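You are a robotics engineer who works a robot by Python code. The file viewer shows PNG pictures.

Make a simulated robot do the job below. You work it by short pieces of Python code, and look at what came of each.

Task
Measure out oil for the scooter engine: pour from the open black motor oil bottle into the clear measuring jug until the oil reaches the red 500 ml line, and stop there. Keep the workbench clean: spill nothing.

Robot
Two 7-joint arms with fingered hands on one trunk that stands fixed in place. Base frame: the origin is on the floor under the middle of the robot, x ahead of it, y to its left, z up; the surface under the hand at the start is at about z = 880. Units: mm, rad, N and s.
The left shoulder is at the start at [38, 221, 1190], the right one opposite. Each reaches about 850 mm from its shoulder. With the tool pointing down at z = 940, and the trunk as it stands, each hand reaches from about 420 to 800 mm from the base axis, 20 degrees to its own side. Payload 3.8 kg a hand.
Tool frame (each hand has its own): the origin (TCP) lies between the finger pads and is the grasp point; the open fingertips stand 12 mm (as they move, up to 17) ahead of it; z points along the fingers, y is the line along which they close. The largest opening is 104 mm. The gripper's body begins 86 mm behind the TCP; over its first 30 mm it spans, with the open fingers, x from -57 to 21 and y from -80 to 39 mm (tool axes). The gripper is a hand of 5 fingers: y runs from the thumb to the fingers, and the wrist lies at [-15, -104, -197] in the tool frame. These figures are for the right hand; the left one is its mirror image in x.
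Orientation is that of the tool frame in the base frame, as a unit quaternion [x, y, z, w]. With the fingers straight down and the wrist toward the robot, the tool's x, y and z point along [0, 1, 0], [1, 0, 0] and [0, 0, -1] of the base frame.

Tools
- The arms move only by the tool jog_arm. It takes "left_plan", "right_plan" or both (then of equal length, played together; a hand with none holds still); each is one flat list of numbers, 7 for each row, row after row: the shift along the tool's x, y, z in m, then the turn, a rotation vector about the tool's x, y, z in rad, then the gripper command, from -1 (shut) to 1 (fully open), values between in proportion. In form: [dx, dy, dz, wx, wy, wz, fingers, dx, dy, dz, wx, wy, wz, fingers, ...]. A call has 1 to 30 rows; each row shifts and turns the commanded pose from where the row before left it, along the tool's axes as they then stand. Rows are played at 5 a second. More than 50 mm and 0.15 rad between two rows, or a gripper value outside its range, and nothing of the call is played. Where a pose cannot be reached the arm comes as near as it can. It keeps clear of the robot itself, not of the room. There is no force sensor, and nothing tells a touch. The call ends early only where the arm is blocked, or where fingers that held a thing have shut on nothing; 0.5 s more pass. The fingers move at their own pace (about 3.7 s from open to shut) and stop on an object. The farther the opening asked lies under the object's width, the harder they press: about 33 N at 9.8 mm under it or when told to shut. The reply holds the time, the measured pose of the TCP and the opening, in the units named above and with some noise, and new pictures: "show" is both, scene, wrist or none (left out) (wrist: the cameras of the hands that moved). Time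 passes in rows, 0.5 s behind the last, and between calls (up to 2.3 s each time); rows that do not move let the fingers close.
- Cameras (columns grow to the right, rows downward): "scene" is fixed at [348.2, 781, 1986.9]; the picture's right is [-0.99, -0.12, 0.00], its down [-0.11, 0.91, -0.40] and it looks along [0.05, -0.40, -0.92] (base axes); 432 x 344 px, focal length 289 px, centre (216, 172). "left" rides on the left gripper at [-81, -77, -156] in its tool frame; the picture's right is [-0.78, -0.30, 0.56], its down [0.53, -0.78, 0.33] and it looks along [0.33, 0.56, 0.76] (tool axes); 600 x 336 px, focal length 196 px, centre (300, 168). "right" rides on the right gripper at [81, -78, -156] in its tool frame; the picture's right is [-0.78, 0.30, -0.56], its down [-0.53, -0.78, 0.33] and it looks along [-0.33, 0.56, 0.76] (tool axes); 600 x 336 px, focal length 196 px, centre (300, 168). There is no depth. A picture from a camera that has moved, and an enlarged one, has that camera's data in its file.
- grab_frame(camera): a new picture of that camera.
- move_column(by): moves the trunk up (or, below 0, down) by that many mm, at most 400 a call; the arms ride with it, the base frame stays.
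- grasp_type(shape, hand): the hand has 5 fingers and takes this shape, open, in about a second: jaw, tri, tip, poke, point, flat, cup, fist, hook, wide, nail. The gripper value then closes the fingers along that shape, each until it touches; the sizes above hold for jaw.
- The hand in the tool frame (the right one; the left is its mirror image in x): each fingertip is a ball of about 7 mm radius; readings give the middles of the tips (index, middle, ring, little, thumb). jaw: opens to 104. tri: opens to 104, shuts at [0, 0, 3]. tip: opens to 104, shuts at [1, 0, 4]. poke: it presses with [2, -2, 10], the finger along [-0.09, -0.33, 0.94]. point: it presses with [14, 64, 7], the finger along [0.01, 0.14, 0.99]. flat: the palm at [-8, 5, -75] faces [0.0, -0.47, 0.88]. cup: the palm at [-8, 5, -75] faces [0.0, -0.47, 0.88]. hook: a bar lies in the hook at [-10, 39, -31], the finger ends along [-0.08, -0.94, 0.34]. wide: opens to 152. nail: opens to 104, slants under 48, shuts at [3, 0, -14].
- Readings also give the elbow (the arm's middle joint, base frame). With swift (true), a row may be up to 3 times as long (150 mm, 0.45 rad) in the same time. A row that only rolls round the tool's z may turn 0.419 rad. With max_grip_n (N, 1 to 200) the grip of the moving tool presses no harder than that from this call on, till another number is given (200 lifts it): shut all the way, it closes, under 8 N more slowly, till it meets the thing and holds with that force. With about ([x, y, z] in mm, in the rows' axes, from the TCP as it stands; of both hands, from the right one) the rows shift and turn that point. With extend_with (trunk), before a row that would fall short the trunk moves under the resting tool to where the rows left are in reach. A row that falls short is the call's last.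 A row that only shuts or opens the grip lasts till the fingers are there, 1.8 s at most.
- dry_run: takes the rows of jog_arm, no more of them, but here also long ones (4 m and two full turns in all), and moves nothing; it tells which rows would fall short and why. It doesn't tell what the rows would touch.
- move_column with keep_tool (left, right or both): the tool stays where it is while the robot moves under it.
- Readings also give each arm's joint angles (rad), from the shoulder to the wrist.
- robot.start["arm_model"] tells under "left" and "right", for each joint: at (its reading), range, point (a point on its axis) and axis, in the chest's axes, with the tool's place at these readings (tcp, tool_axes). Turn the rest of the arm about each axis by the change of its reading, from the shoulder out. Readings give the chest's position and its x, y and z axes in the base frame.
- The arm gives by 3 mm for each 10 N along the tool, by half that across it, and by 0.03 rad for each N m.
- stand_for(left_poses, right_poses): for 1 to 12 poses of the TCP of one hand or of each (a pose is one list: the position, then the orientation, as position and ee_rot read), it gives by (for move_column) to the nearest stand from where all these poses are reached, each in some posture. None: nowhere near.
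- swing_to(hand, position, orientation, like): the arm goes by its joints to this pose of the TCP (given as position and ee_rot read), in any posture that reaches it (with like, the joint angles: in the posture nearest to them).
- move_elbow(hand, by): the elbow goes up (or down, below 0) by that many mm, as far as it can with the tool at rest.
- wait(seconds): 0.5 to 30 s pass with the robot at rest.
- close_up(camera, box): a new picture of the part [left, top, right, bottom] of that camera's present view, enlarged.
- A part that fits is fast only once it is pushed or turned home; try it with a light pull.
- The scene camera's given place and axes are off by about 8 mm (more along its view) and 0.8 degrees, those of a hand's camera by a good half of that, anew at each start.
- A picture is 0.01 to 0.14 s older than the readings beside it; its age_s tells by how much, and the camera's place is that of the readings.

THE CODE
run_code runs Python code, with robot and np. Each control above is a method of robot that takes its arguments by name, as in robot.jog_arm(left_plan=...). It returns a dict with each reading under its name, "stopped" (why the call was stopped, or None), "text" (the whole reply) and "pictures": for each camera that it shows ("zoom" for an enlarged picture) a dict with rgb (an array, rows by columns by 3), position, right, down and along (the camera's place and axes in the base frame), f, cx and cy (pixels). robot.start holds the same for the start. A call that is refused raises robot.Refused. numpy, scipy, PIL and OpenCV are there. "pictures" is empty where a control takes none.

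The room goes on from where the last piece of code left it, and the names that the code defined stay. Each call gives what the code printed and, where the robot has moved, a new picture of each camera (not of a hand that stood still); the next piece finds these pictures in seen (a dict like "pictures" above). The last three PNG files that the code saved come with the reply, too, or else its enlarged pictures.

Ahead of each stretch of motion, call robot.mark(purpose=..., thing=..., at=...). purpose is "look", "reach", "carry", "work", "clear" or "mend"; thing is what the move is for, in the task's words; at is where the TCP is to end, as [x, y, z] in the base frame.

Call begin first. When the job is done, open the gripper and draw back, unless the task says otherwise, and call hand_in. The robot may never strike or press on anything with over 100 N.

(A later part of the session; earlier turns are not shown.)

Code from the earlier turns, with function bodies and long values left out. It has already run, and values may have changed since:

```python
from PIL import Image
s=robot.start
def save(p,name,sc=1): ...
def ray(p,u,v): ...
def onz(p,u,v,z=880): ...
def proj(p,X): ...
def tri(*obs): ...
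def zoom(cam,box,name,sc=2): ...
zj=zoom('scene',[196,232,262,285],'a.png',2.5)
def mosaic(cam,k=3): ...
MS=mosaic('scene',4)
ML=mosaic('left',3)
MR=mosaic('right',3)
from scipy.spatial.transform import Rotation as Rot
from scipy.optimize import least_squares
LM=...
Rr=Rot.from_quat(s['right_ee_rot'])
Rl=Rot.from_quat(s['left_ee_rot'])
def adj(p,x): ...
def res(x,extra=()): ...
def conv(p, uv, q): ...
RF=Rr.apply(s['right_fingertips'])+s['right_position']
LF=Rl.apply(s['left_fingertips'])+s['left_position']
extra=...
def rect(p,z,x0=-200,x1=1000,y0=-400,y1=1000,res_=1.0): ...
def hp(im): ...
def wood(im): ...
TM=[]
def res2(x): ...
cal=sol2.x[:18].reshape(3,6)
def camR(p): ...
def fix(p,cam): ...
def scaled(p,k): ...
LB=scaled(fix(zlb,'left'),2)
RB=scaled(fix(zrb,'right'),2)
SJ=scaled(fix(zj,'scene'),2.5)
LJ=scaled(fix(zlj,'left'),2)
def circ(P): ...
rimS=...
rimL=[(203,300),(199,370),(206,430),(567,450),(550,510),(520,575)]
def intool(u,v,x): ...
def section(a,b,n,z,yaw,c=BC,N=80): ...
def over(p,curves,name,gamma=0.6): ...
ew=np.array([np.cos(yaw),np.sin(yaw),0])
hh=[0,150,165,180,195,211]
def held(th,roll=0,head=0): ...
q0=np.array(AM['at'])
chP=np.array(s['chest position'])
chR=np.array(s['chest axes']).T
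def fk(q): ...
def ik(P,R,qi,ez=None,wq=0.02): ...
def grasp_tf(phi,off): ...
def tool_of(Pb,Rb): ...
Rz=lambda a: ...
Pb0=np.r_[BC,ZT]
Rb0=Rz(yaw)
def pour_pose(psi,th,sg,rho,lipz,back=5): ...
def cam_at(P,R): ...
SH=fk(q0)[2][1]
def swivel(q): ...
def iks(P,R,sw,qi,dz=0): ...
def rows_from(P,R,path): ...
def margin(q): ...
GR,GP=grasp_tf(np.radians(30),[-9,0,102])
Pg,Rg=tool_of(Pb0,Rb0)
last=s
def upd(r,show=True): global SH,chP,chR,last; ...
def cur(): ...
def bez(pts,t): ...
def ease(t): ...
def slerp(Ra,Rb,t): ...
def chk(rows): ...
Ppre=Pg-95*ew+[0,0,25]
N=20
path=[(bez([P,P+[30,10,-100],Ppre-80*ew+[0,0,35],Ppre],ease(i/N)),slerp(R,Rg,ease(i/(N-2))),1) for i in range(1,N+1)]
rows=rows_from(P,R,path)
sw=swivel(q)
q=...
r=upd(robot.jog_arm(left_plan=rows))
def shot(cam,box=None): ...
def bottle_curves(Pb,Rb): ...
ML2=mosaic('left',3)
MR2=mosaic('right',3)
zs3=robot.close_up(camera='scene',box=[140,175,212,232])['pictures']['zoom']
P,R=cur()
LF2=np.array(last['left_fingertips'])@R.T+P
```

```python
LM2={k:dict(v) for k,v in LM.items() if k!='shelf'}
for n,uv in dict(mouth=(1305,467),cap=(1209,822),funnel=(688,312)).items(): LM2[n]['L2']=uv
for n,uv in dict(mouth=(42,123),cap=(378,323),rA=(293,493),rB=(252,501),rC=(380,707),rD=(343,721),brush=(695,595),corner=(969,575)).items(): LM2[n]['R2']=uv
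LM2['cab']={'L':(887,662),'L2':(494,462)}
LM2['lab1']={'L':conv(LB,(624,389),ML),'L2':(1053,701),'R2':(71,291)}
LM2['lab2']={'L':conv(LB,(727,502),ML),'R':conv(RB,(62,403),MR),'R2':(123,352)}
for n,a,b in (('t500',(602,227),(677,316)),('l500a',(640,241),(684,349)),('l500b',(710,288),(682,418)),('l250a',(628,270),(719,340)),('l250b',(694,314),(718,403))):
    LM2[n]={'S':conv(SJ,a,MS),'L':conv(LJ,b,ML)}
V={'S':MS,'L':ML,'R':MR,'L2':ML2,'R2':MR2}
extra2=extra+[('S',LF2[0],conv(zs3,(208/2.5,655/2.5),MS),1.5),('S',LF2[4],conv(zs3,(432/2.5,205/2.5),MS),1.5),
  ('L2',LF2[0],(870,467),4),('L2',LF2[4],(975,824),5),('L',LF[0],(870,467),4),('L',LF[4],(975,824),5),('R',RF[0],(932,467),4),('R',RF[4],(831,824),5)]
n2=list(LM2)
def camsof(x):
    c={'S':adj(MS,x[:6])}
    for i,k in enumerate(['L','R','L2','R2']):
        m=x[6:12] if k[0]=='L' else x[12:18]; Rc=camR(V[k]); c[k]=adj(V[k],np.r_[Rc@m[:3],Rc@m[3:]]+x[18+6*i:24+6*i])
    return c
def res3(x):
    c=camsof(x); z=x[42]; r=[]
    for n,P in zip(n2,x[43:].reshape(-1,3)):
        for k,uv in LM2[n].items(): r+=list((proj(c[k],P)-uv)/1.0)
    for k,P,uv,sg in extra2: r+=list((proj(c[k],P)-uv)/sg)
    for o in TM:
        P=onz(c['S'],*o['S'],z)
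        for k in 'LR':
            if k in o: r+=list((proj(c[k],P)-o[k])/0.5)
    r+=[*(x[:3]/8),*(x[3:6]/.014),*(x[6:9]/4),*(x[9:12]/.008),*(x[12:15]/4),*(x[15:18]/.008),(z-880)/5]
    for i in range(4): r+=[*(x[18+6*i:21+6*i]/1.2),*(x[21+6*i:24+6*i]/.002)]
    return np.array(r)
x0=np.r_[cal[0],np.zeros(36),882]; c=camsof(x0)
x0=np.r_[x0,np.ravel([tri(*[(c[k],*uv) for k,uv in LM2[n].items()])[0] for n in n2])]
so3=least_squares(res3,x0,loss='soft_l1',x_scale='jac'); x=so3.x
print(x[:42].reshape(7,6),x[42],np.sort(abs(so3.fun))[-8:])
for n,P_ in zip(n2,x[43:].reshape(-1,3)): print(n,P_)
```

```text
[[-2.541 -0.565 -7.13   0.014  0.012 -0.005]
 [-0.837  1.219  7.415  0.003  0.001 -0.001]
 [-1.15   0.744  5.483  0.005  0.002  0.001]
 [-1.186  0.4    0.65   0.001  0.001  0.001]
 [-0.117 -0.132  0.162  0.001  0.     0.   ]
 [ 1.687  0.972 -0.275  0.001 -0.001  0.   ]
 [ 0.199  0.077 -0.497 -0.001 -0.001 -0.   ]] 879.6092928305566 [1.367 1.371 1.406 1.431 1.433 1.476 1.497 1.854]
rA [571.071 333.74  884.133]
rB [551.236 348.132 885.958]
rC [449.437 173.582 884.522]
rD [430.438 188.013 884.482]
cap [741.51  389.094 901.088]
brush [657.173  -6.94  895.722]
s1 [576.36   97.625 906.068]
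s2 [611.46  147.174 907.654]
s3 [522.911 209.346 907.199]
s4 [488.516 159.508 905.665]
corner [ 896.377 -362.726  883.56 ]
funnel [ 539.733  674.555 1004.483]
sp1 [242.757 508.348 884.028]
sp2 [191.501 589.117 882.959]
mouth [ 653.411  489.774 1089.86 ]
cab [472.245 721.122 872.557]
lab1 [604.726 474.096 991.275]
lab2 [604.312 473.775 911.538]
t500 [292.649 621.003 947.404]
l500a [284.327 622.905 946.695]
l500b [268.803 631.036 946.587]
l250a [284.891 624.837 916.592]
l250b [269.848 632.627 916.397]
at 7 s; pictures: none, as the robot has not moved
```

```python
cal[0]=x[:6]; calloc={'left':x[6:12].copy(),'right':x[12:18].copy()}; ZT=879.8
BC=np.array([653.2,489.8]); HB=210.; Pb0=np.r_[BC,ZT]
def bottle_curves(Pb,Rb):
    cs=[section(56,27.5,5,h,0,c=(0,0)) for h in (4,150)]+[section(17,17,2,HB,0,c=(0,0))]
    return [c@Rb.T+Pb for c in cs]
CV=camsof(x)
SJ=scaled(fix(zj,'scene'),2.5)
for z in (1020,1024,1028):
    c_,r_,e=circ([onz(SJ,*uv,z) for uv in rimS]); print(z,c_,r_,np.array([np.linalg.norm(onz(CV['L'],*conv(LJ,uv,ML),z)[:2]-c_)-r_ for uv in rimL]))
print(circ([onz(SJ,*uv,ZT+3) for uv in [(520,292),(620,315),(700,390),(735,500),(353,367),(302,500),(420,315)]]))
Z3=scaled(fix(zs3,'scene'),2.5)
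def intool(p,u,v,x_):
    P,R=cur(); o,d=ray(p,u,v); o=R.T@(o-P); d=R.T@d; return o+d*(x_-o[0])/d[0]
for uv in [(408,225),(440,250),(480,290),(520,315),(545,345),(575,388),(615,410),(670,355),(510,540),(540,485),(430,568),(340,582),(250,606)]:
    t=intool(Z3,*uv,-4); print(t.round(1),(GR@t).round(1))
over(CV['L2'],bottle_curves(Pb0,Rb0),'a.png',0.7)
```

```text
1020 [301.718 674.55 ] 59.279674860359464 [ 6.717  5.359  4.155 -2.536 -2.834 -1.528]
1024 [301.901 674.991] 59.03261698718833 [ 3.188  1.624  0.45   0.15  -0.527  0.11 ]
1028 [302.084 675.432] 58.785559114021325 [-0.314 -2.109 -3.25   2.862  1.842  1.861]
(array([302.25 , 675.744]), np.float64(48.81202175463415), np.float64(0.3359195786108356))
[ -4.  -52.2   3.4] [  4.9 -52.2   1.8]
[ -4.  -47.4  -9.6] [ -6.3 -47.4   8.3]
[ -4.  -39.3 -26.6] [-21.1 -39.3  16.8]
[ -4.  -34.9 -41.4] [-33.8 -34.9  24.1]
[ -4.  -28.9 -52.2] [-43.2 -28.9  29.6]
[ -4.  -20.2 -65.7] [-54.9 -20.2  36.3]
[ -4.  -16.8 -79.3] [-66.7 -16.8  43.1]
[ -4.  -31.6 -88.1] [-74.3 -31.6  47.5]
[ -4.   17.  -65.6] [-54.8  17.   36.3]
[ -4.    3.4 -67.4] [-56.4   3.4  37.2]
[ -4.   26.9 -46.8] [-38.5  26.9  26.9]
[ -4.   34.5 -23.1] [-18.   34.5  15. ]
[-4.  44.4 -0.2] [ 1.8 44.4  3.6]
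at 7 s; pictures: a.png
```

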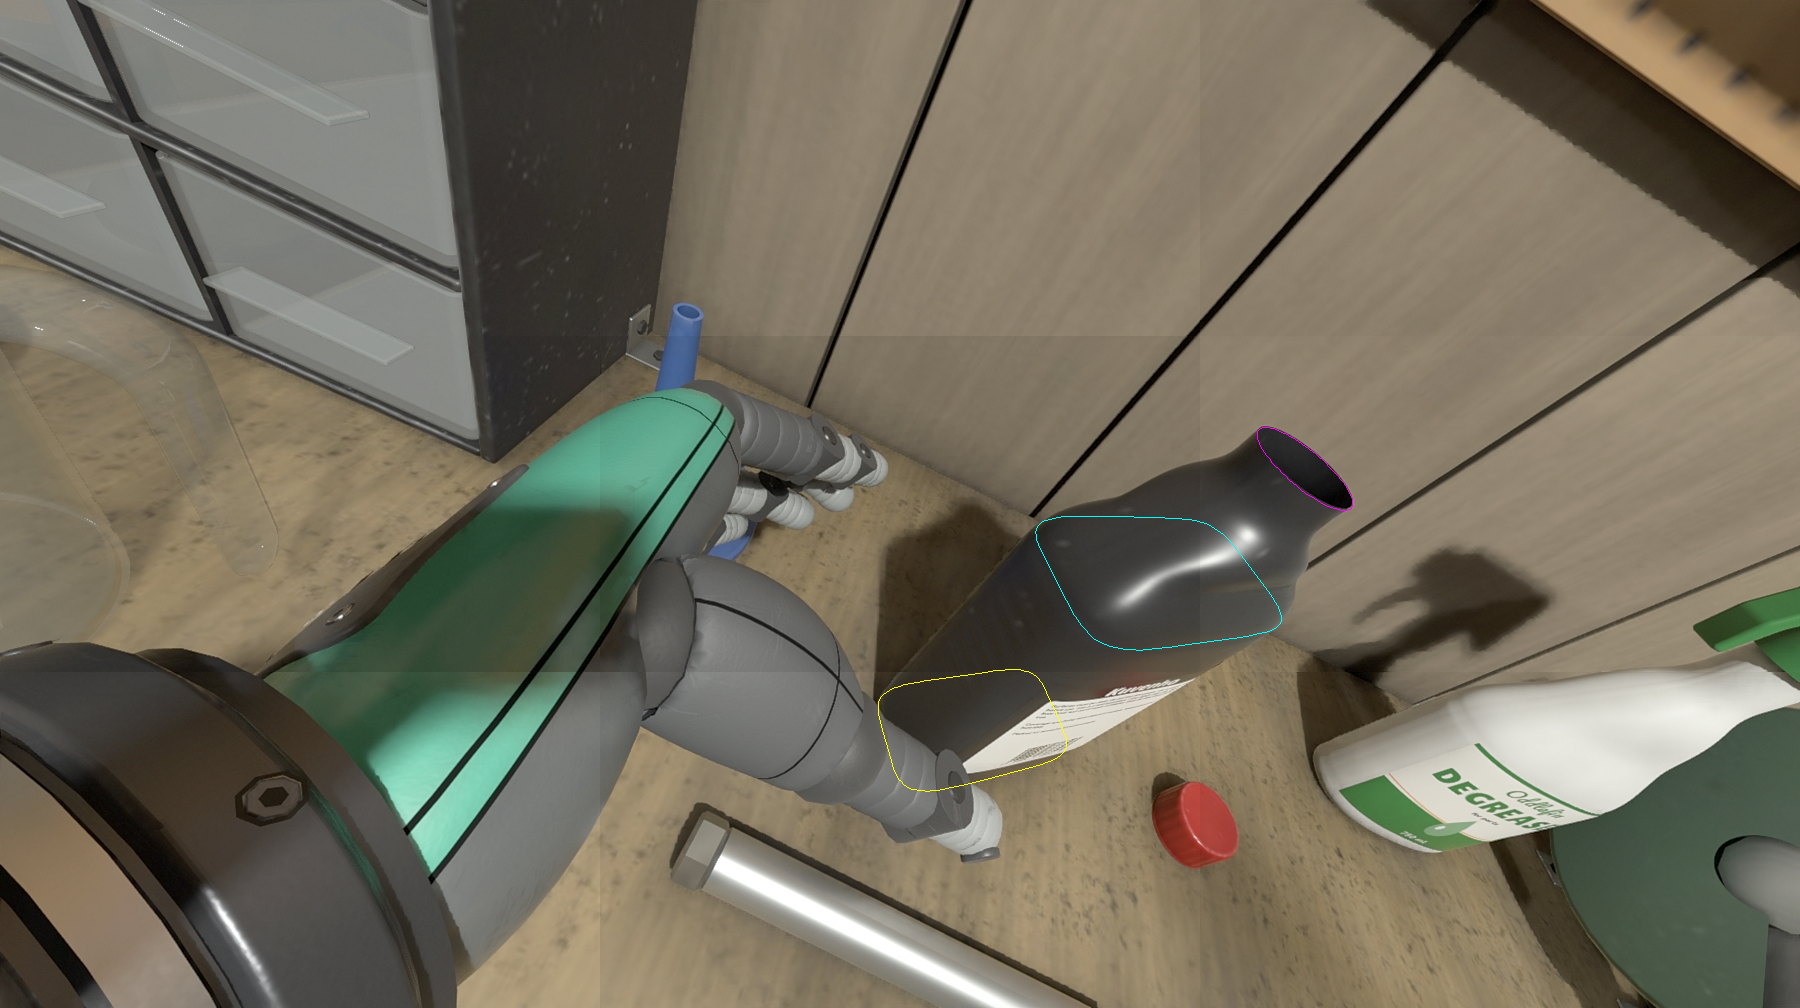

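```python
JC=np.array([302.1,675.3]); RIM=1024.5; ZL=946.6
GR,GP=grasp_tf(np.radians(30),[-12,1.5,101]); GR=Rz(np.radians(3))@GR; Pg,Rg=tool_of(Pb0,Rb0)
P,R=cur(); N=8
path=[(bez([P,Pg-45*ew+[0,0,3],Pg],ease(i/N)),slerp(R,Rg,ease(i/5)),1) for i in range(1,N+1)]
path+=[(Pg,Rg,-1)]*2
rows=rows_from(P,R,path); chk(rows)
robot.mark(purpose='reach',thing='black motor oil bottle',at=[round(float(v)) for v in Pg])
r=upd(robot.jog_arm(left_plan=rows)); print(Pg,r['left_fingertips'])
over(scaled(shot('left',[200,60,560,262]),2),bottle_curves(Pb0,Rb0),'a.png',0.7)
over(scaled(shot('right',[0,15,200,127]),2),bottle_curves(Pb0,Rb0),'b.png',0.7)
over(scaled(shot('scene',[108,163,180,220]),2.5),bottle_curves(Pb0,Rb0),'c.png',0.7)
```

```text
10 rows; max step 18.38006245537908 0.014656574047715172
None 11.8 [640.3, 495.7, 981.3] [0.084, 0.863, -0.045, 0.497] 42.1 [0.386, 0.222, 0.351, 1.255, -0.166, -0.532, 1.484] [142.7, 291.6, 1063.0] [-25.6, -0.1, 1315.0]
[641.882 494.06  980.8  ] [[-4.9, 30.4, 4.2], [10.9, 30.5, 4.0], [28.2, 30.6, -0.1], [43.6, 25.7, -12.1], [-1.0, -35.4, 2.9]]
at 12 s; pictures: scene, left, a.png, b.png, c.png
```

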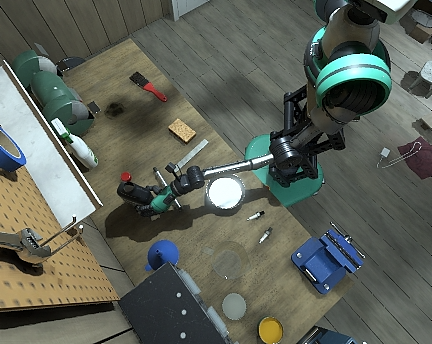

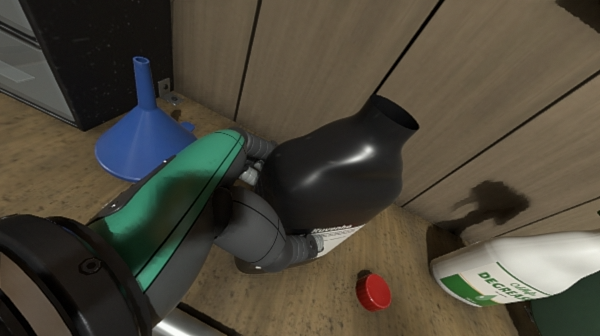

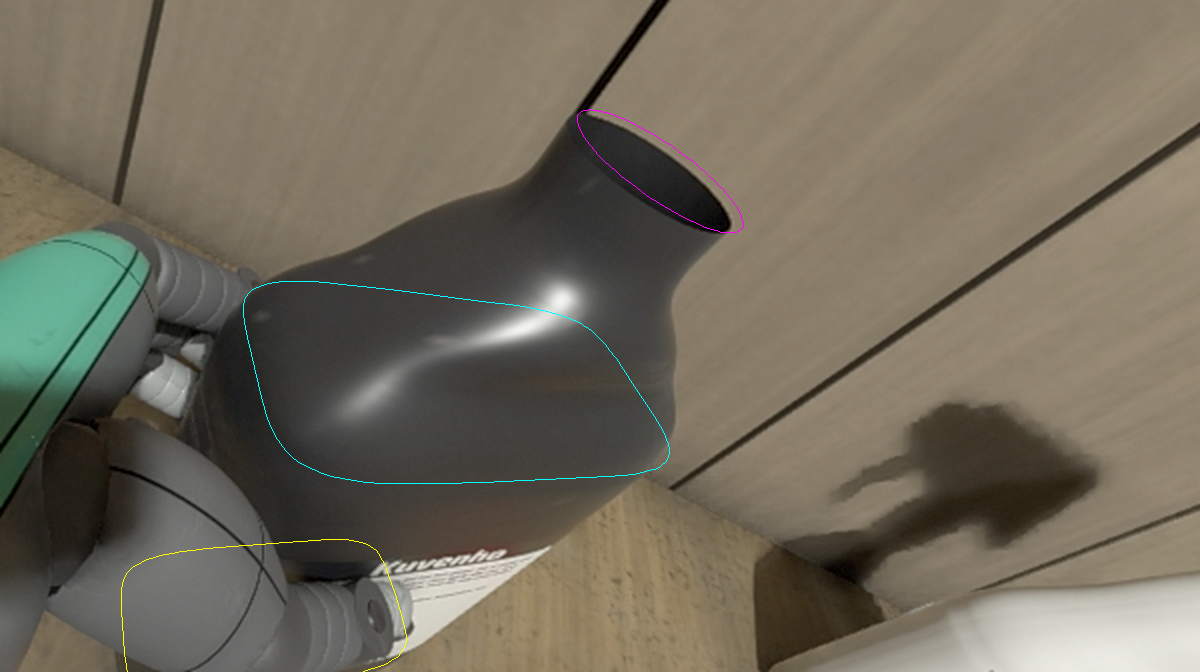

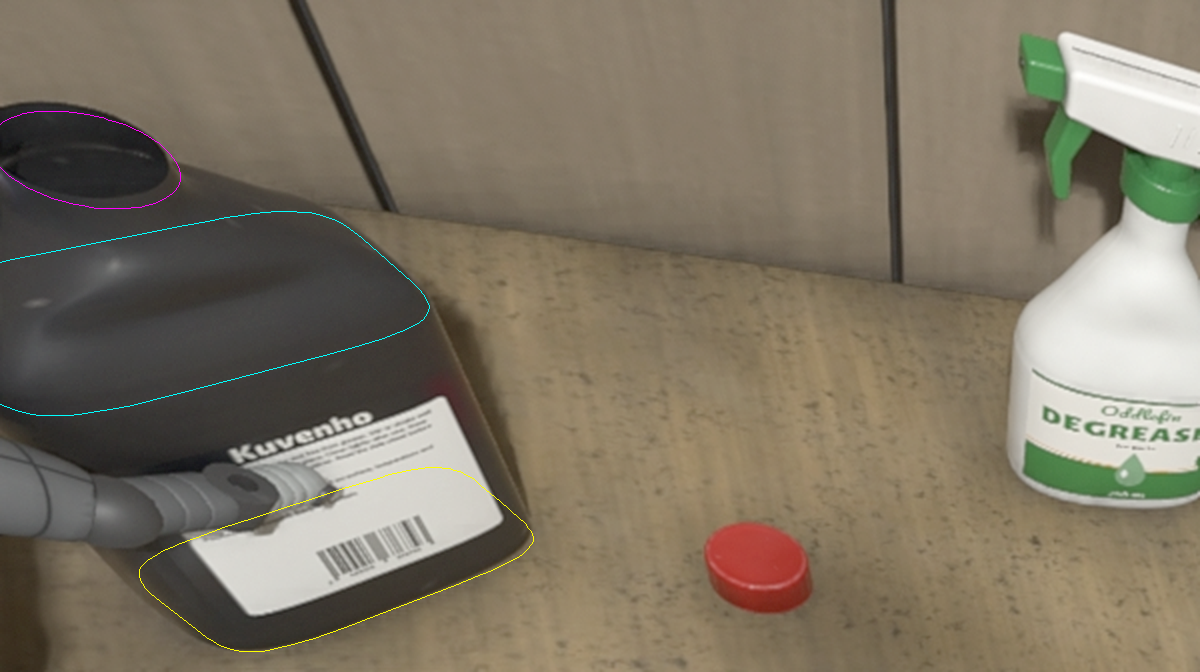

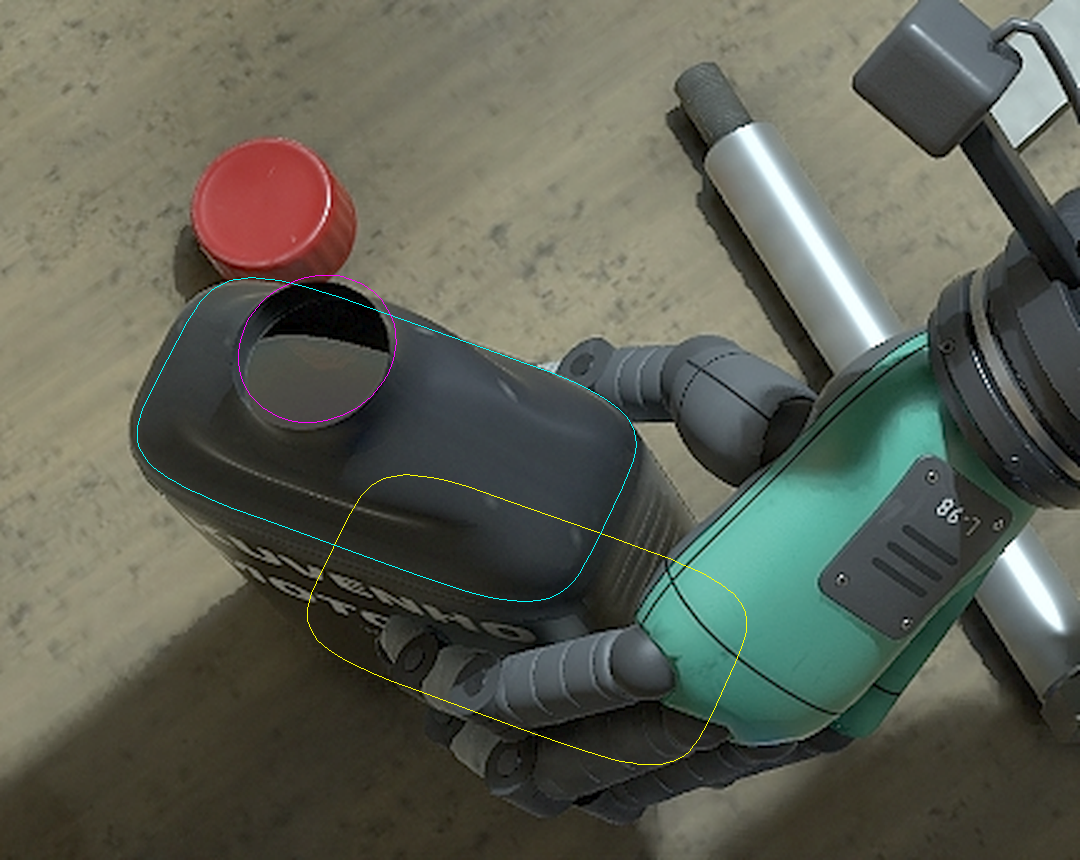

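```python
g0=robot.close_up(camera='left',box=[200,60,560,262])['pictures']['zoom']
P,R=cur(); Pgr,Rgr=P.copy(),R.copy(); N=6
path=[(P+np.array([0,0,50])*ease(i/N)+np.array([-10,2,0])*ease((i-2)/4),R,-1) for i in range(1,N+1)]
rows=rows_from(P,R,path); chk(rows)
robot.mark(purpose='carry',thing='black motor oil bottle',at=[round(float(v)) for v in path[-1][0]])
r=upd(robot.jog_arm(left_plan=rows)); print(path[-1][0],r['left_fingertips'])
g1=robot.close_up(camera='left',box=[200,60,560,262])['pictures']['zoom']
def bottle_of(P,R): Rb=R@GR.T; return P-Rb@GP,Rb
Pb,Rb=bottle_of(*cur()); print(Pb,Rb)
Image.fromarray(np.vstack([g0['rgb'],g1['rgb']])).resize((1200,1344)).save('a.png')
over(scaled(shot('right',[0,0,200,112]),2),bottle_curves(Pb,Rb),'b.png',0.7)
over(scaled(shot('scene',[108,163,180,220]),2.5),bottle_curves(Pb,Rb),'c.png',0.7)
```

```text
6 rows; max step 12.53711781594965 0.0
None 13.9 [631.2, 496.2, 1031.5] [0.082, 0.864, -0.046, 0.495] 41.5 [0.367, 0.239, 0.356, 1.424, -0.105, -0.693, 1.44] [137.2, 298.2, 1057.5] [-23.3, 1.4, 1315.9]
[ 630.3  497.7 1031.3] [[-4.9, 30.4, 4.2], [11.1, 31.0, 3.6], [27.4, 30.1, -0.5], [43.6, 25.7, -12.1], [0.1, -35.5, 2.9]]
[641.852 492.18  930.418] [[ 0.971  0.238  0.006]
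 [-0.238  0.971 -0.003]
 [-0.007  0.001  1.   ]]
at 14 s; pictures: scene, left, a.png, b.png, c.png
```

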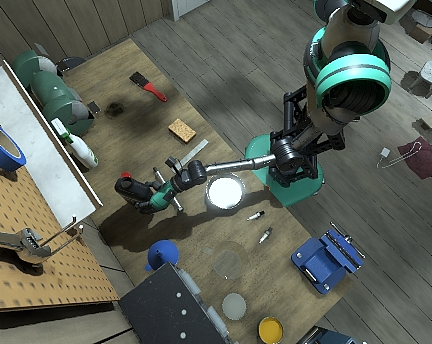

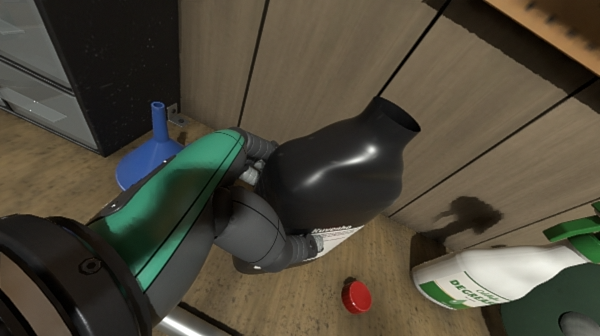

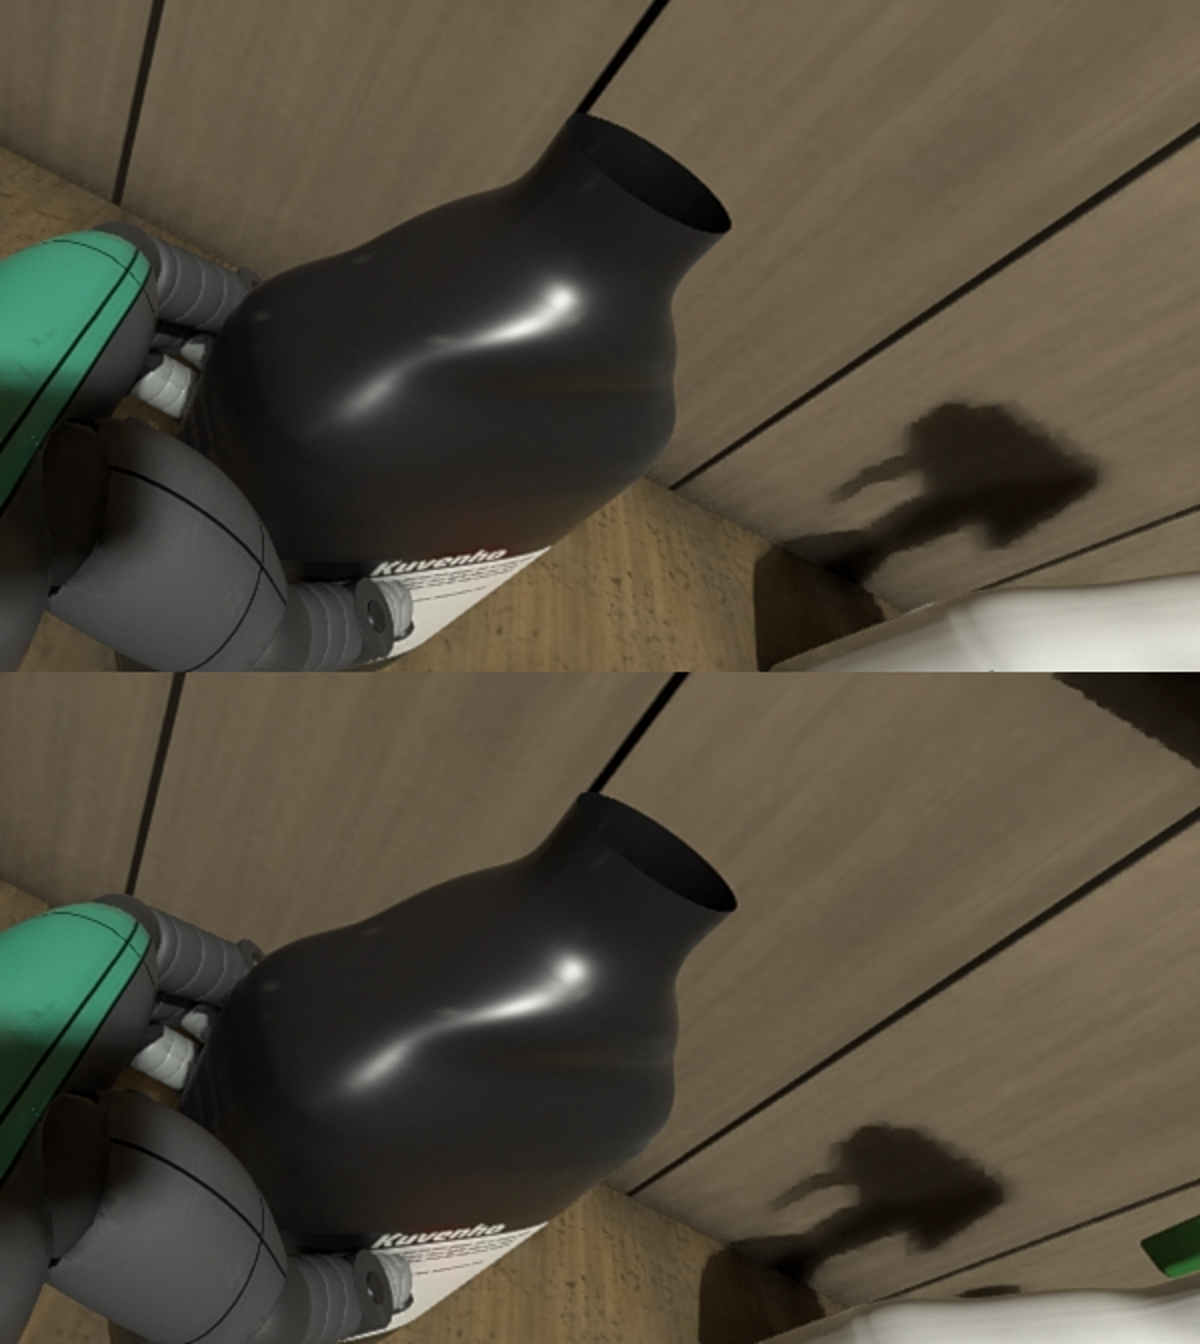

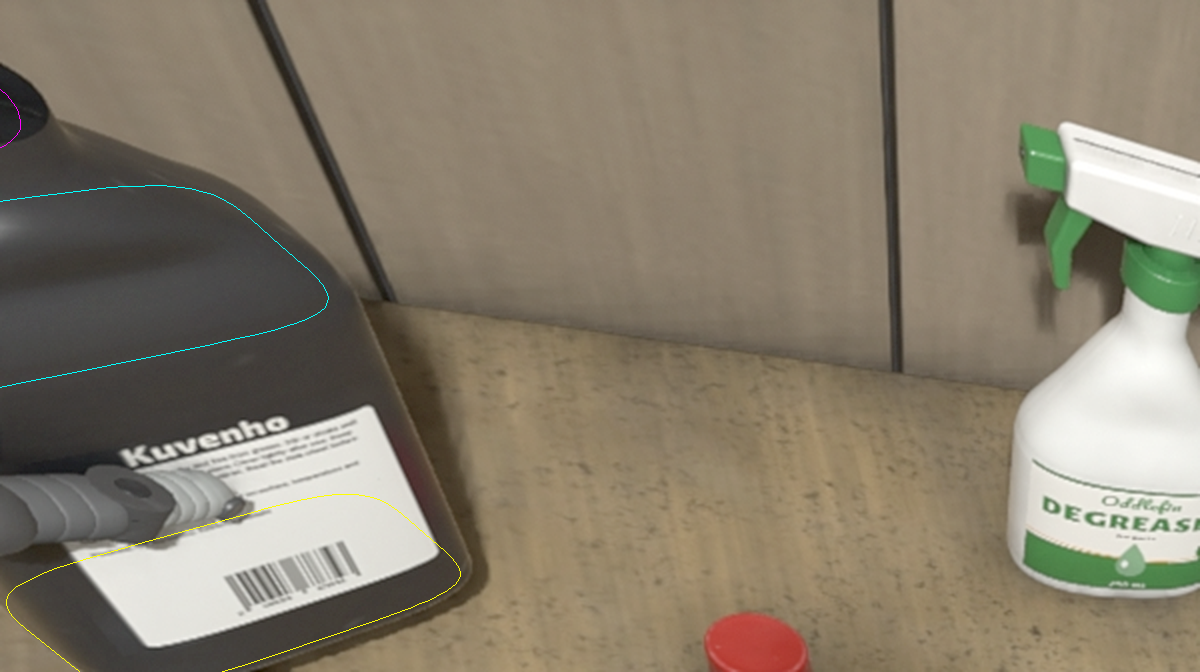

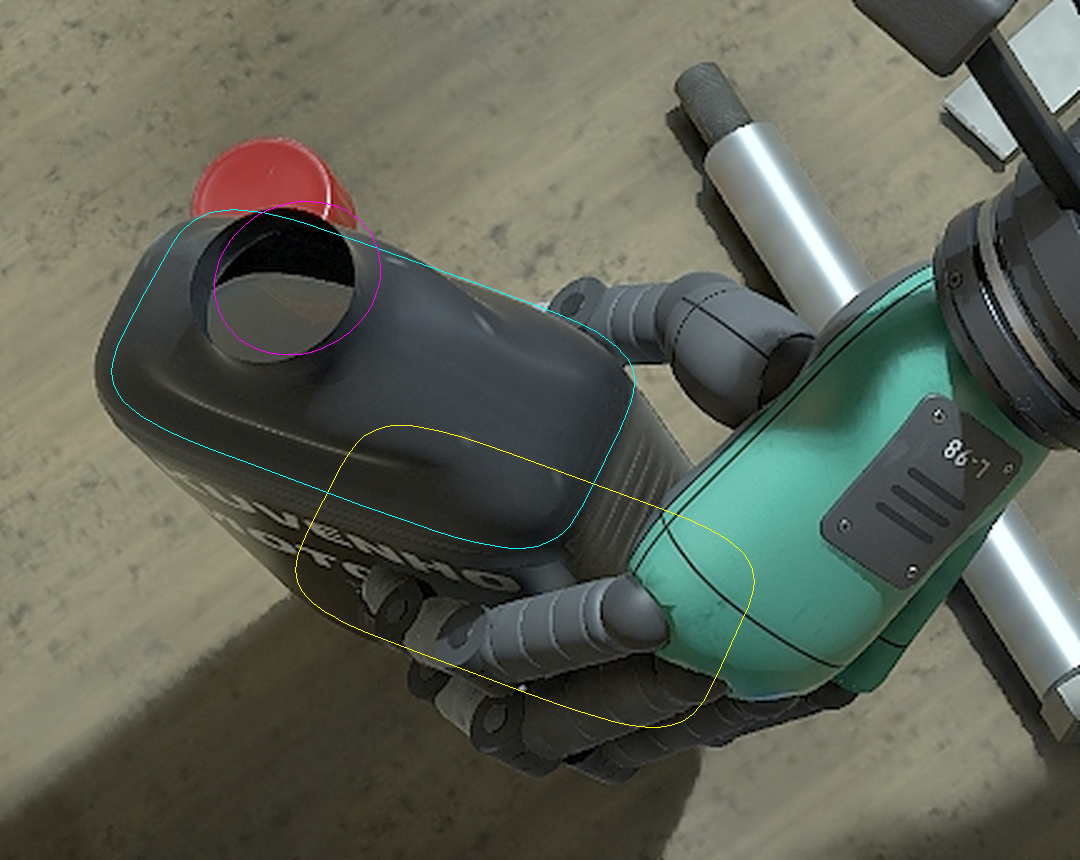

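```python
pS=scaled(shot('scene',[108,163,180,220]),2.5); pL=scaled(fix(g1,'left'),2)
M,e=tri((pS,273,285),(pL,657,179)); print(M,e,Rb.T@(M-Pb))
GR0,GP0=GR.copy(),GP.copy()
dR=Rot.from_rotvec([0,np.radians(2),0]).as_matrix(); Rb2=Rb@dR; Pb2=M-Rb2@[0,0,HB]
P,R=cur(); GR=Rb2.T@R; GP=Rb2.T@(P-Pb2); print(GP)
PSI=np.radians(38); MU=Rz(PSI)@[0,1,0]
LIP=np.array([0,17,HB])
def lipz(th): return np.interp(th,[45,55,65,75,85,100],[1112,1094,1079,1068,1060,1058])
def pour(th,back=6):
    Rb=Rz(PSI)@Rot.from_rotvec([-np.radians(th),0,0]).as_matrix()
    return np.r_[JC,lipz(th)]-back*MU-Rb@LIP,Rb
surf=np.vstack([section(np.interp(h,hh,[56,56,52,36,19,17]),np.interp(h,hh,[27.5,27.5,27.5,26,19,17]),np.interp(h,hh,[5,5,4,2.5,2,2]),h,0,c=(0,0),N=60) for h in np.arange(0,211,5)])
t_=np.linspace(0,2*np.pi,120); jugpts=np.vstack([np.c_[JC[0]+60*np.cos(t_),JC[1]+60*np.sin(t_),np.full(120,z)] for z in (RIM,1000,970,940)]+[[[JC[0]+r_*np.cos(-.24+d/r_),JC[1]+r_*np.sin(-.24+d/r_),z] for r_ in range(60,106,5) for d in(-11,0,11) for z in(1020,990,960,930)]])
handpts=np.array([[a,b,c] for a in(-24,0,30,58) for b in(-50,0,58) for c in(11,-20,-50,-90,-129)],float)
from scipy.spatial import cKDTree
JT=cKDTree(jugpts)
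def clear(Pb,Rb):
    P,R=tool_of(Pb,Rb); b=surf@Rb.T+Pb; h=handpts@R.T+P; al=np.vstack([b,h])
    return np.array([JT.query(b)[0].min(),JT.query(h)[0].min(),np.linalg.norm(al[:,:2]-[540,674],axis=1).min(),822-(al[:,:2].sum(1)/2**.5).max(),b[:,2].min()-ZT]).round()
Pe,Re=tool_of(*pour(55)); N=26
Pbs,Rbs=bottle_of(P,R)
path=[]
for i in range(1,N+1):
    t=i/N
    Rb_=slerp(Rbs,Rz(PSI),ease(t/0.85))@Rot.from_rotvec([-np.radians(55)*ease((t-0.25)/0.75),0,0]).as_matrix()
    path.append((bez([P,P+[-40,10,45],Pe-70*MU+[0,0,25],Pe],ease(t)),Rb_@GR,-1))
rows=rows_from(P,R,path); chk(rows)
q=np.array(last['left_joint angles'])
full=path+[(*tool_of(*pour(t)),-1) for t in (65,77,88,100)]
for P_,R_,_ in full[1:26:2]+full[26:]:
    q=iks(P_,R_,np.radians(5),q); print(P_.round(),q.round(2),fk(q)[2][3].round(),clear(*bottle_of(P_,R_)))
print(robot.dry_run(left_plan=rows_from(P,R,full))['text'])
```

```text
[ 648.69   493.307 1137.036] [0.7313447608003053, 0.7313447608003862] [  4.947   2.999 206.654]
[-13.25   -1.499 103.819]
26 rows; max step 20.82898924414424 0.09131893984181018
[ 629.  497. 1034.] [ 0.36  0.23  0.36  1.45 -0.14 -0.71  1.47] [ 138.  298. 1059.] [220. 121. 102. -34.  47.]
[ 622.  498. 1040.] [ 0.34  0.22  0.35  1.49 -0.24 -0.75  1.57] [ 134.  294. 1056.] [213. 116. 108. -29.  53.]
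[ 607.  501. 1047.] [ 0.32  0.2   0.33  1.56 -0.35 -0.82  1.69] [ 127.  289. 1052.] [200. 111. 113. -23.  61.]
[ 584.  505. 1055.] [ 0.27  0.18  0.33  1.65 -0.46 -0.91  1.8 ] [ 117.  284. 1046.] [181. 107. 113. -13.  69.]
[ 553.  511. 1061.] [ 0.23  0.16  0.33  1.76 -0.5  -1.05  1.9 ] [ 104.  279. 1041.] [158. 105. 103.   0.  75.]
[ 515.  519. 1065.] [ 0.17  0.15  0.36  1.87 -0.49 -1.18  1.99] [  89.  276. 1036.] [133.  99.  94.  18.  77.]
[ 474.  529. 1066.] [ 0.12  0.14  0.42  1.98 -0.44 -1.3   2.08] [  72.  274. 1032.] [110.  83.  88.  37.  78.]
[ 436.  540. 1065.] [ 0.06  0.12  0.5   2.07 -0.36 -1.38  2.17] [  56.  271. 1029.] [86. 55. 92. 55. 79.]
[ 404.  553. 1062.] [ 0.02  0.1   0.59  2.13 -0.25 -1.43  2.24] [  41.  268. 1027.] [ 56.  38. 111.  70.  80.]
[ 380.  565. 1057.] [-0.01  0.08  0.69  2.16 -0.12 -1.44  2.29] [  31.  265. 1025.] [ 33.  21. 124.  79.  81.]
[ 365.  575. 1053.] [-0.03  0.07  0.79  2.17  0.01 -1.44  2.3 ] [  25.  265. 1025.] [ 19.   5. 129.  83.  83.]
[ 358.  583. 1049.] [-0.03  0.07  0.85  2.15  0.11 -1.43  2.29] [  23.  266. 1025.] [ 12.   7. 131.  83.  84.]
[ 355.  586. 1048.] [-0.03  0.07  0.87  2.15  0.15 -1.43  2.28] [  23.  266. 1025.] [  9.   3. 131.  83.  85.]
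[ 359.  580. 1051.] [-0.02  0.08  0.92  2.13  0.31 -1.46  2.34] [  23.  270. 1026.] [ 14.   9. 131.  83. 101.]
[ 362.  578. 1061.] [-0.01  0.11  0.99  2.1   0.51 -1.49  2.41] [  24.  278. 1027.] [ 19.  18. 131.  83. 129.]
[ 361.  578. 1074.] [-0.01  0.13  1.06  2.07  0.69 -1.51  2.48] [  25.  286. 1029.] [ 23.  23. 131.  83. 162.]
[ 358.  583. 1095.] [ 0.    0.17  1.13  2.03  0.89 -1.54  2.57] [  26.  297. 1032.] [ 31.  29. 131.  83. 175.]
every row is in reach
left fingertips at the last pose, as now bent (base frame): [[362.0, 582.0, 1062.0], [365.0, 566.0, 1064.0], [364.0, 549.0, 1067.0], [354.0, 534.0, 1074.0], [357.0, 588.0, 1127.0]]
at 14 s; pictures: scene, 094_zoom.png
```

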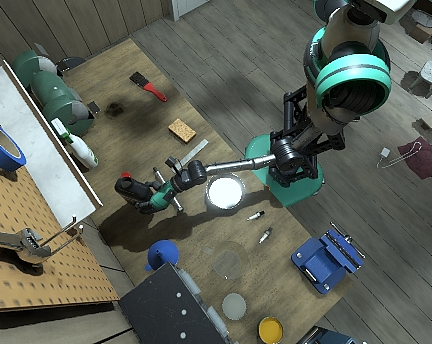

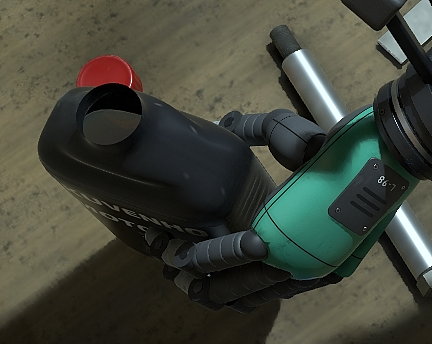

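```python
def lipz(th): return np.interp(th,[45,60,70,77,88,100],[1140,1112,1091,1078,1066,1060])
Pe,Re=tool_of(*pour(60)); N=28
path=[]
for i in range(1,N+1):
    t=i/N
    Rb_=slerp(Rbs,Rz(PSI),ease(t/0.85))@Rot.from_rotvec([-np.radians(60)*ease((t-0.25)/0.75),0,0]).as_matrix()
    path.append((bez([P,P+[-40,10,45],Pe-70*MU+[0,0,20],Pe],ease(t)),Rb_@GR,-1))
rows=rows_from(P,R,path); chk(rows)
cl=np.array([clear(*bottle_of(a,b)) for a,b,_ in path]); print(cl.min(0),[clear(*pour(t))[:2] for t in (60,70,77,85,92)])
assert cl[:,:2].min()>15
JREF=shot('scene',[192,231.33,264,288.67])
robot.mark(purpose='carry',thing='black motor oil bottle',at=[round(float(v)) for v in Pe])
r=upd(robot.jog_arm(left_plan=rows)); print(Pe,Rot.from_matrix(Re).as_quat(),r['left_fingertips'])
def rj(z): return np.interp(z,[ZT,RIM],[49.6,59.3])
def jug_curves(): return [section(rj(z),rj(z),2,z,0,c=JC) for z in (RIM,ZL)]
Pb,Rb=bottle_of(*cur())
over(scaled(shot('left',[190,0,490,168]),2),bottle_curves(Pb,Rb)+jug_curves(),'a.png',0.7)
over(scaled(shot('scene',[170,195,278,281]),2.5),bottle_curves(Pb,Rb)+jug_curves(),'b.png',0.7)
g2=robot.close_up(camera='left',box=[200,60,560,262])['pictures']['zoom']; save(g2,'c.png',2)
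```

```text
28 rows; max step 19.246271965669735 0.08962752170860964
[ 32.   8.  87. -35.  46.] [array([32.,  8.]), array([32.,  9.]), array([30., 15.]), array([30., 21.]), array([31., 25.])]
Traceback (most recent call last):
  File "code23", line 11, in <module>
    assert cl[:,:2].min()>15
           ^^^^^^^^^^^^^^^^^
AssertionError
at 14 s; pictures: none, as the robot has not moved
```

```python
for n,uv in dict(mcp=(640,615),pip=(455,638),dip=(398,607)).items(): print(n,intool(pS,*uv,-12).round())
print('mpip',intool(pS,497,718,3).round())
def chain(*p): return np.vstack([np.linspace(a,b,6) for a,b in zip(p,p[1:])])
handpts=np.vstack([chain((-14,-20,-130),(-12,10,-80),(-8,31,-81),(-6,47,-37),(-5,40,-12),(-5,31,4)),chain((11,10,-125),(11,38,-88),(11,60,-42),(11,48,-12),(11,31,4)),chain((28,35,-90),(28,58,-45),(28,31,0)),chain((48,20,-95),(45,45,-50),(44,26,-12))])
def clear(Pb,Rb):
    P,R=tool_of(Pb,Rb); b=surf@Rb.T+Pb; h=handpts@R.T+P; al=np.vstack([b,h])
    return np.array([JT.query(b)[0].min(),JT.query(h)[0].min()-11,np.linalg.norm(al[:,:2]-[540,674],axis=1).min(),b[:,2].min()-ZT]).round()
cl=np.array([clear(*bottle_of(a,b)) for a,b,_ in path]); print(cl.min(0),[clear(*pour(t))[:2] for t in (60,70,77,85,92)])
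assert cl[:,:2].min()>15
JREF=shot('scene',[192,231.33,264,288.67])
robot.mark(purpose='carry',thing='black motor oil bottle',at=[round(float(v)) for v in Pe])
r=upd(robot.jog_arm(left_plan=rows)); print(Pe,Rot.from_matrix(Re).as_quat(),r['left_fingertips'])
def rj(z): return np.interp(z,[ZT,RIM],[49.6,59.3])
def jug_curves(): return [section(rj(z),rj(z),2,z,0,c=JC) for z in (RIM,ZL)]
Pb,Rb=bottle_of(*cur())
over(scaled(shot('left',[190,0,490,168]),2),bottle_curves(Pb,Rb)+jug_curves(),'a.png',0.7)
over(scaled(shot('scene',[170,195,278,281]),2.5),bottle_curves(Pb,Rb)+jug_curves(),'b.png',0.7)
g2=robot.close_up(camera='left',box=[200,60,560,262])['pictures']['zoom']; save(g2,'c.png',2)
```

```text
mcp [-12.  32. -82.]
pip [-12.  43. -31.]
dip [-12.  38.  -9.]
mpip [  3.  55. -36.]
[32. 18. 87. 46.] [array([32., 18.]), array([32., 20.]), array([30., 23.]), array([30., 29.]), array([31., 33.])]
None 20.0 [356.8, 582.8, 1072.2] [-0.508, 0.614, -0.255, 0.547] 41.3 [-0.089, 0.195, 0.866, 2.169, 0.297, -1.496, 2.438] [4.0, 302.3, 1033.4] [-23.7, 1.4, 1316.3]
[ 357.661  582.664 1074.93 ] [-0.506  0.617 -0.253  0.547] [[-6.3, 30.0, 4.5], [11.1, 31.0, 3.6], [27.4, 30.1, -0.5], [43.4, 25.0, -11.7], [0.1, -35.5, 2.9]]
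at 20 s; pictures: scene, left, a.png, b.png, c.png
```

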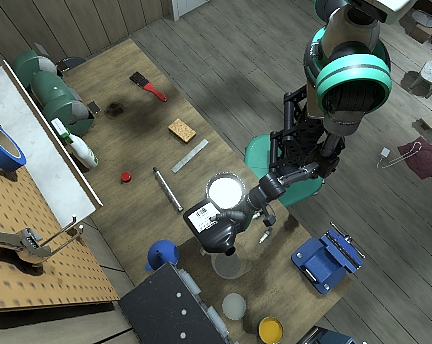

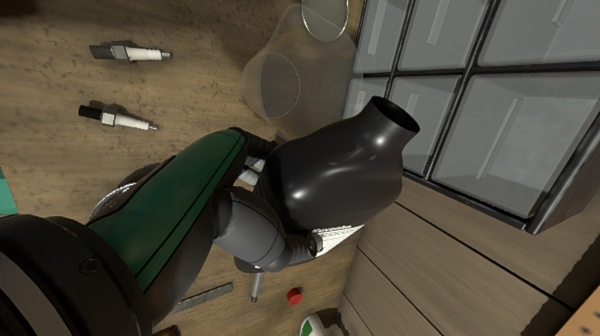

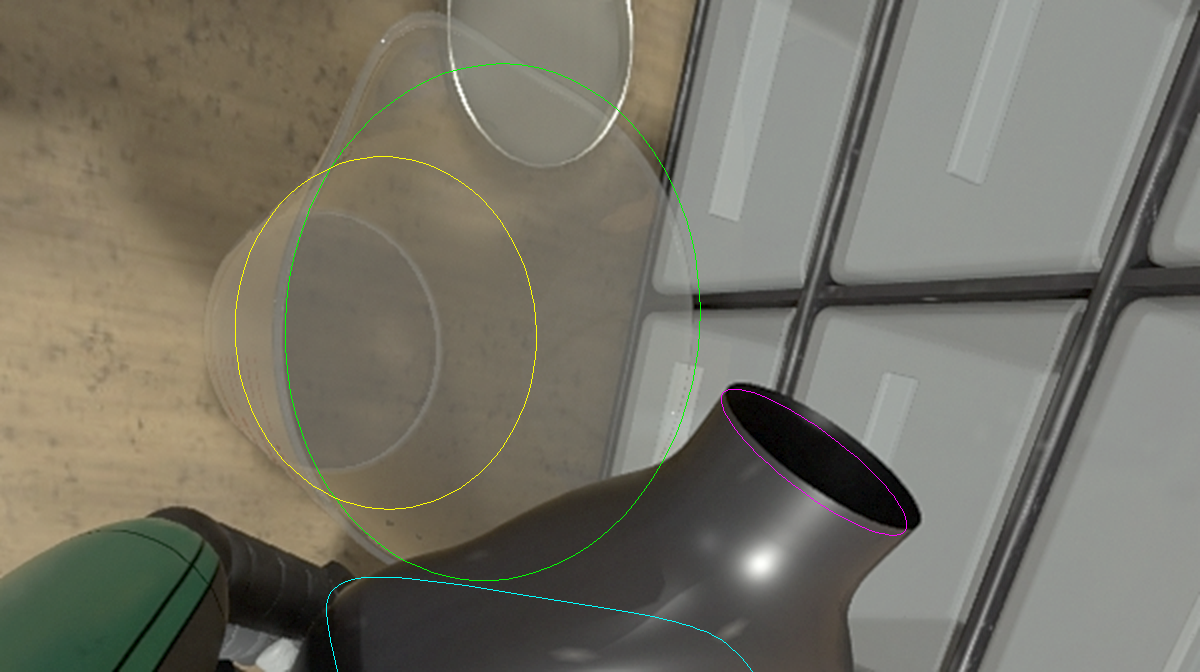

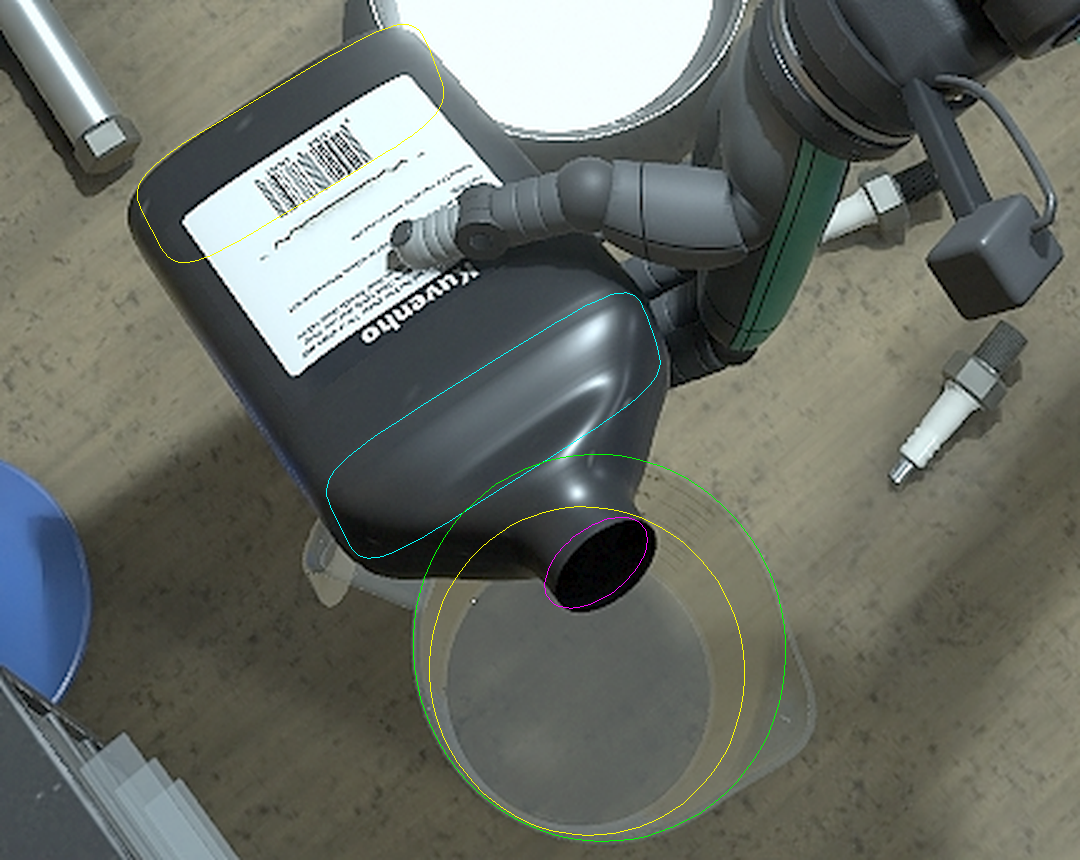

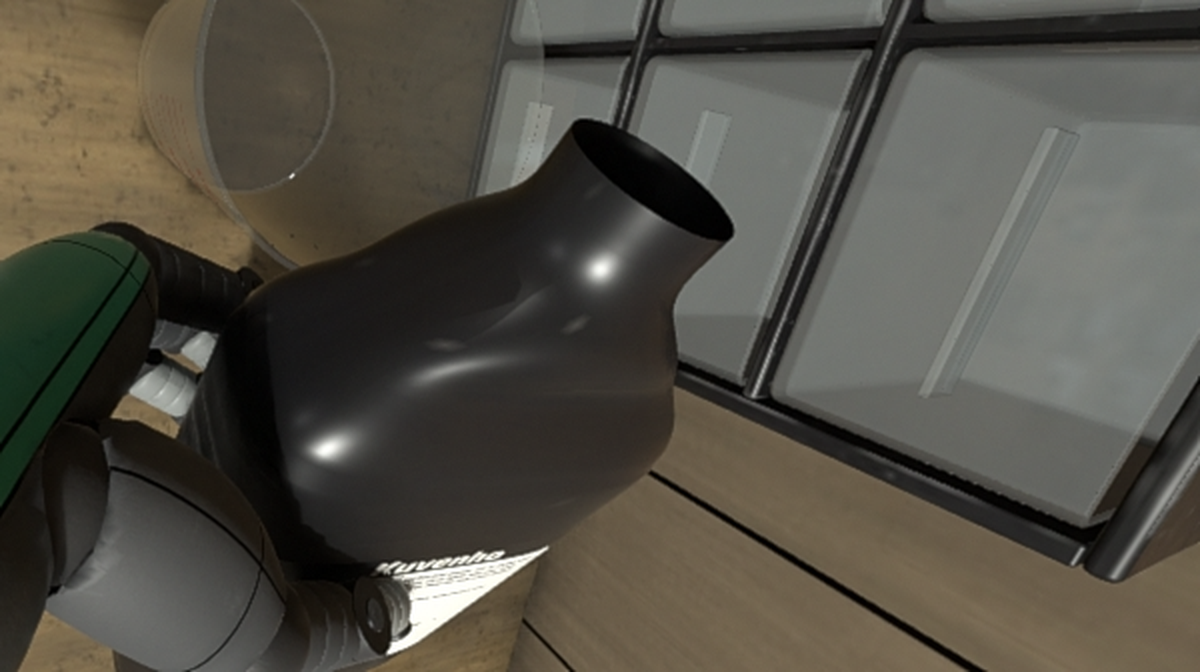

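```python
TH=60.; LOG=[]
def tilt(th2,N,prof=ease):
    global TH
    P,R=tool_of(*pour(TH))
    path=[(*tool_of(*pour(TH+(th2-TH)*prof(i/N))),-1) for i in range(1,N+1)]
    robot.mark(purpose='work',thing='pour oil from the black bottle into the measuring jug',at=[round(float(v)) for v in path[-1][0]])
    r=upd(robot.jog_arm(left_plan=rows_from(P,R,path)),False); TH=th2
    Pb,Rb=bottle_of(*cur())
    print('t',r['clock'],r['stopped'],'cmd',TH,'tilt %.2f'%np.degrees(np.arccos(Rb[2,2])),'lip',(Pb+Rb@LIP).round(1),r['left_joint angles'],r['left_gripper_width'])
    return r
BOXS=[192,231.33,264,288.67]; BOXL=[220,0,460,134.4]
def look(): return shot('scene',BOXS),shot('left',BOXL)
def sheet(fr,name,k=1.5):
    im=np.vstack([np.hstack([a['rgb'][:336],b['rgb']]) for a,b in fr]); save({'rgb':im},name,k)
tilt(80,18,lambda t: ease(t**0.75))
f1=look(); f2=look(); f3=look()
print(robot.grab_frame(camera='scene')['text'])
sheet([f1,f2,f3],'a.png')
```

```text
t 23.8 None cmd 80 tilt 80.13 lip [ 304.4  670.3 1072.5] [0.002, 0.12, 1.012, 2.11, 0.555, -1.518, 2.449] 39.8
taken
at 25 s; pictures: scene, left, a.png
```

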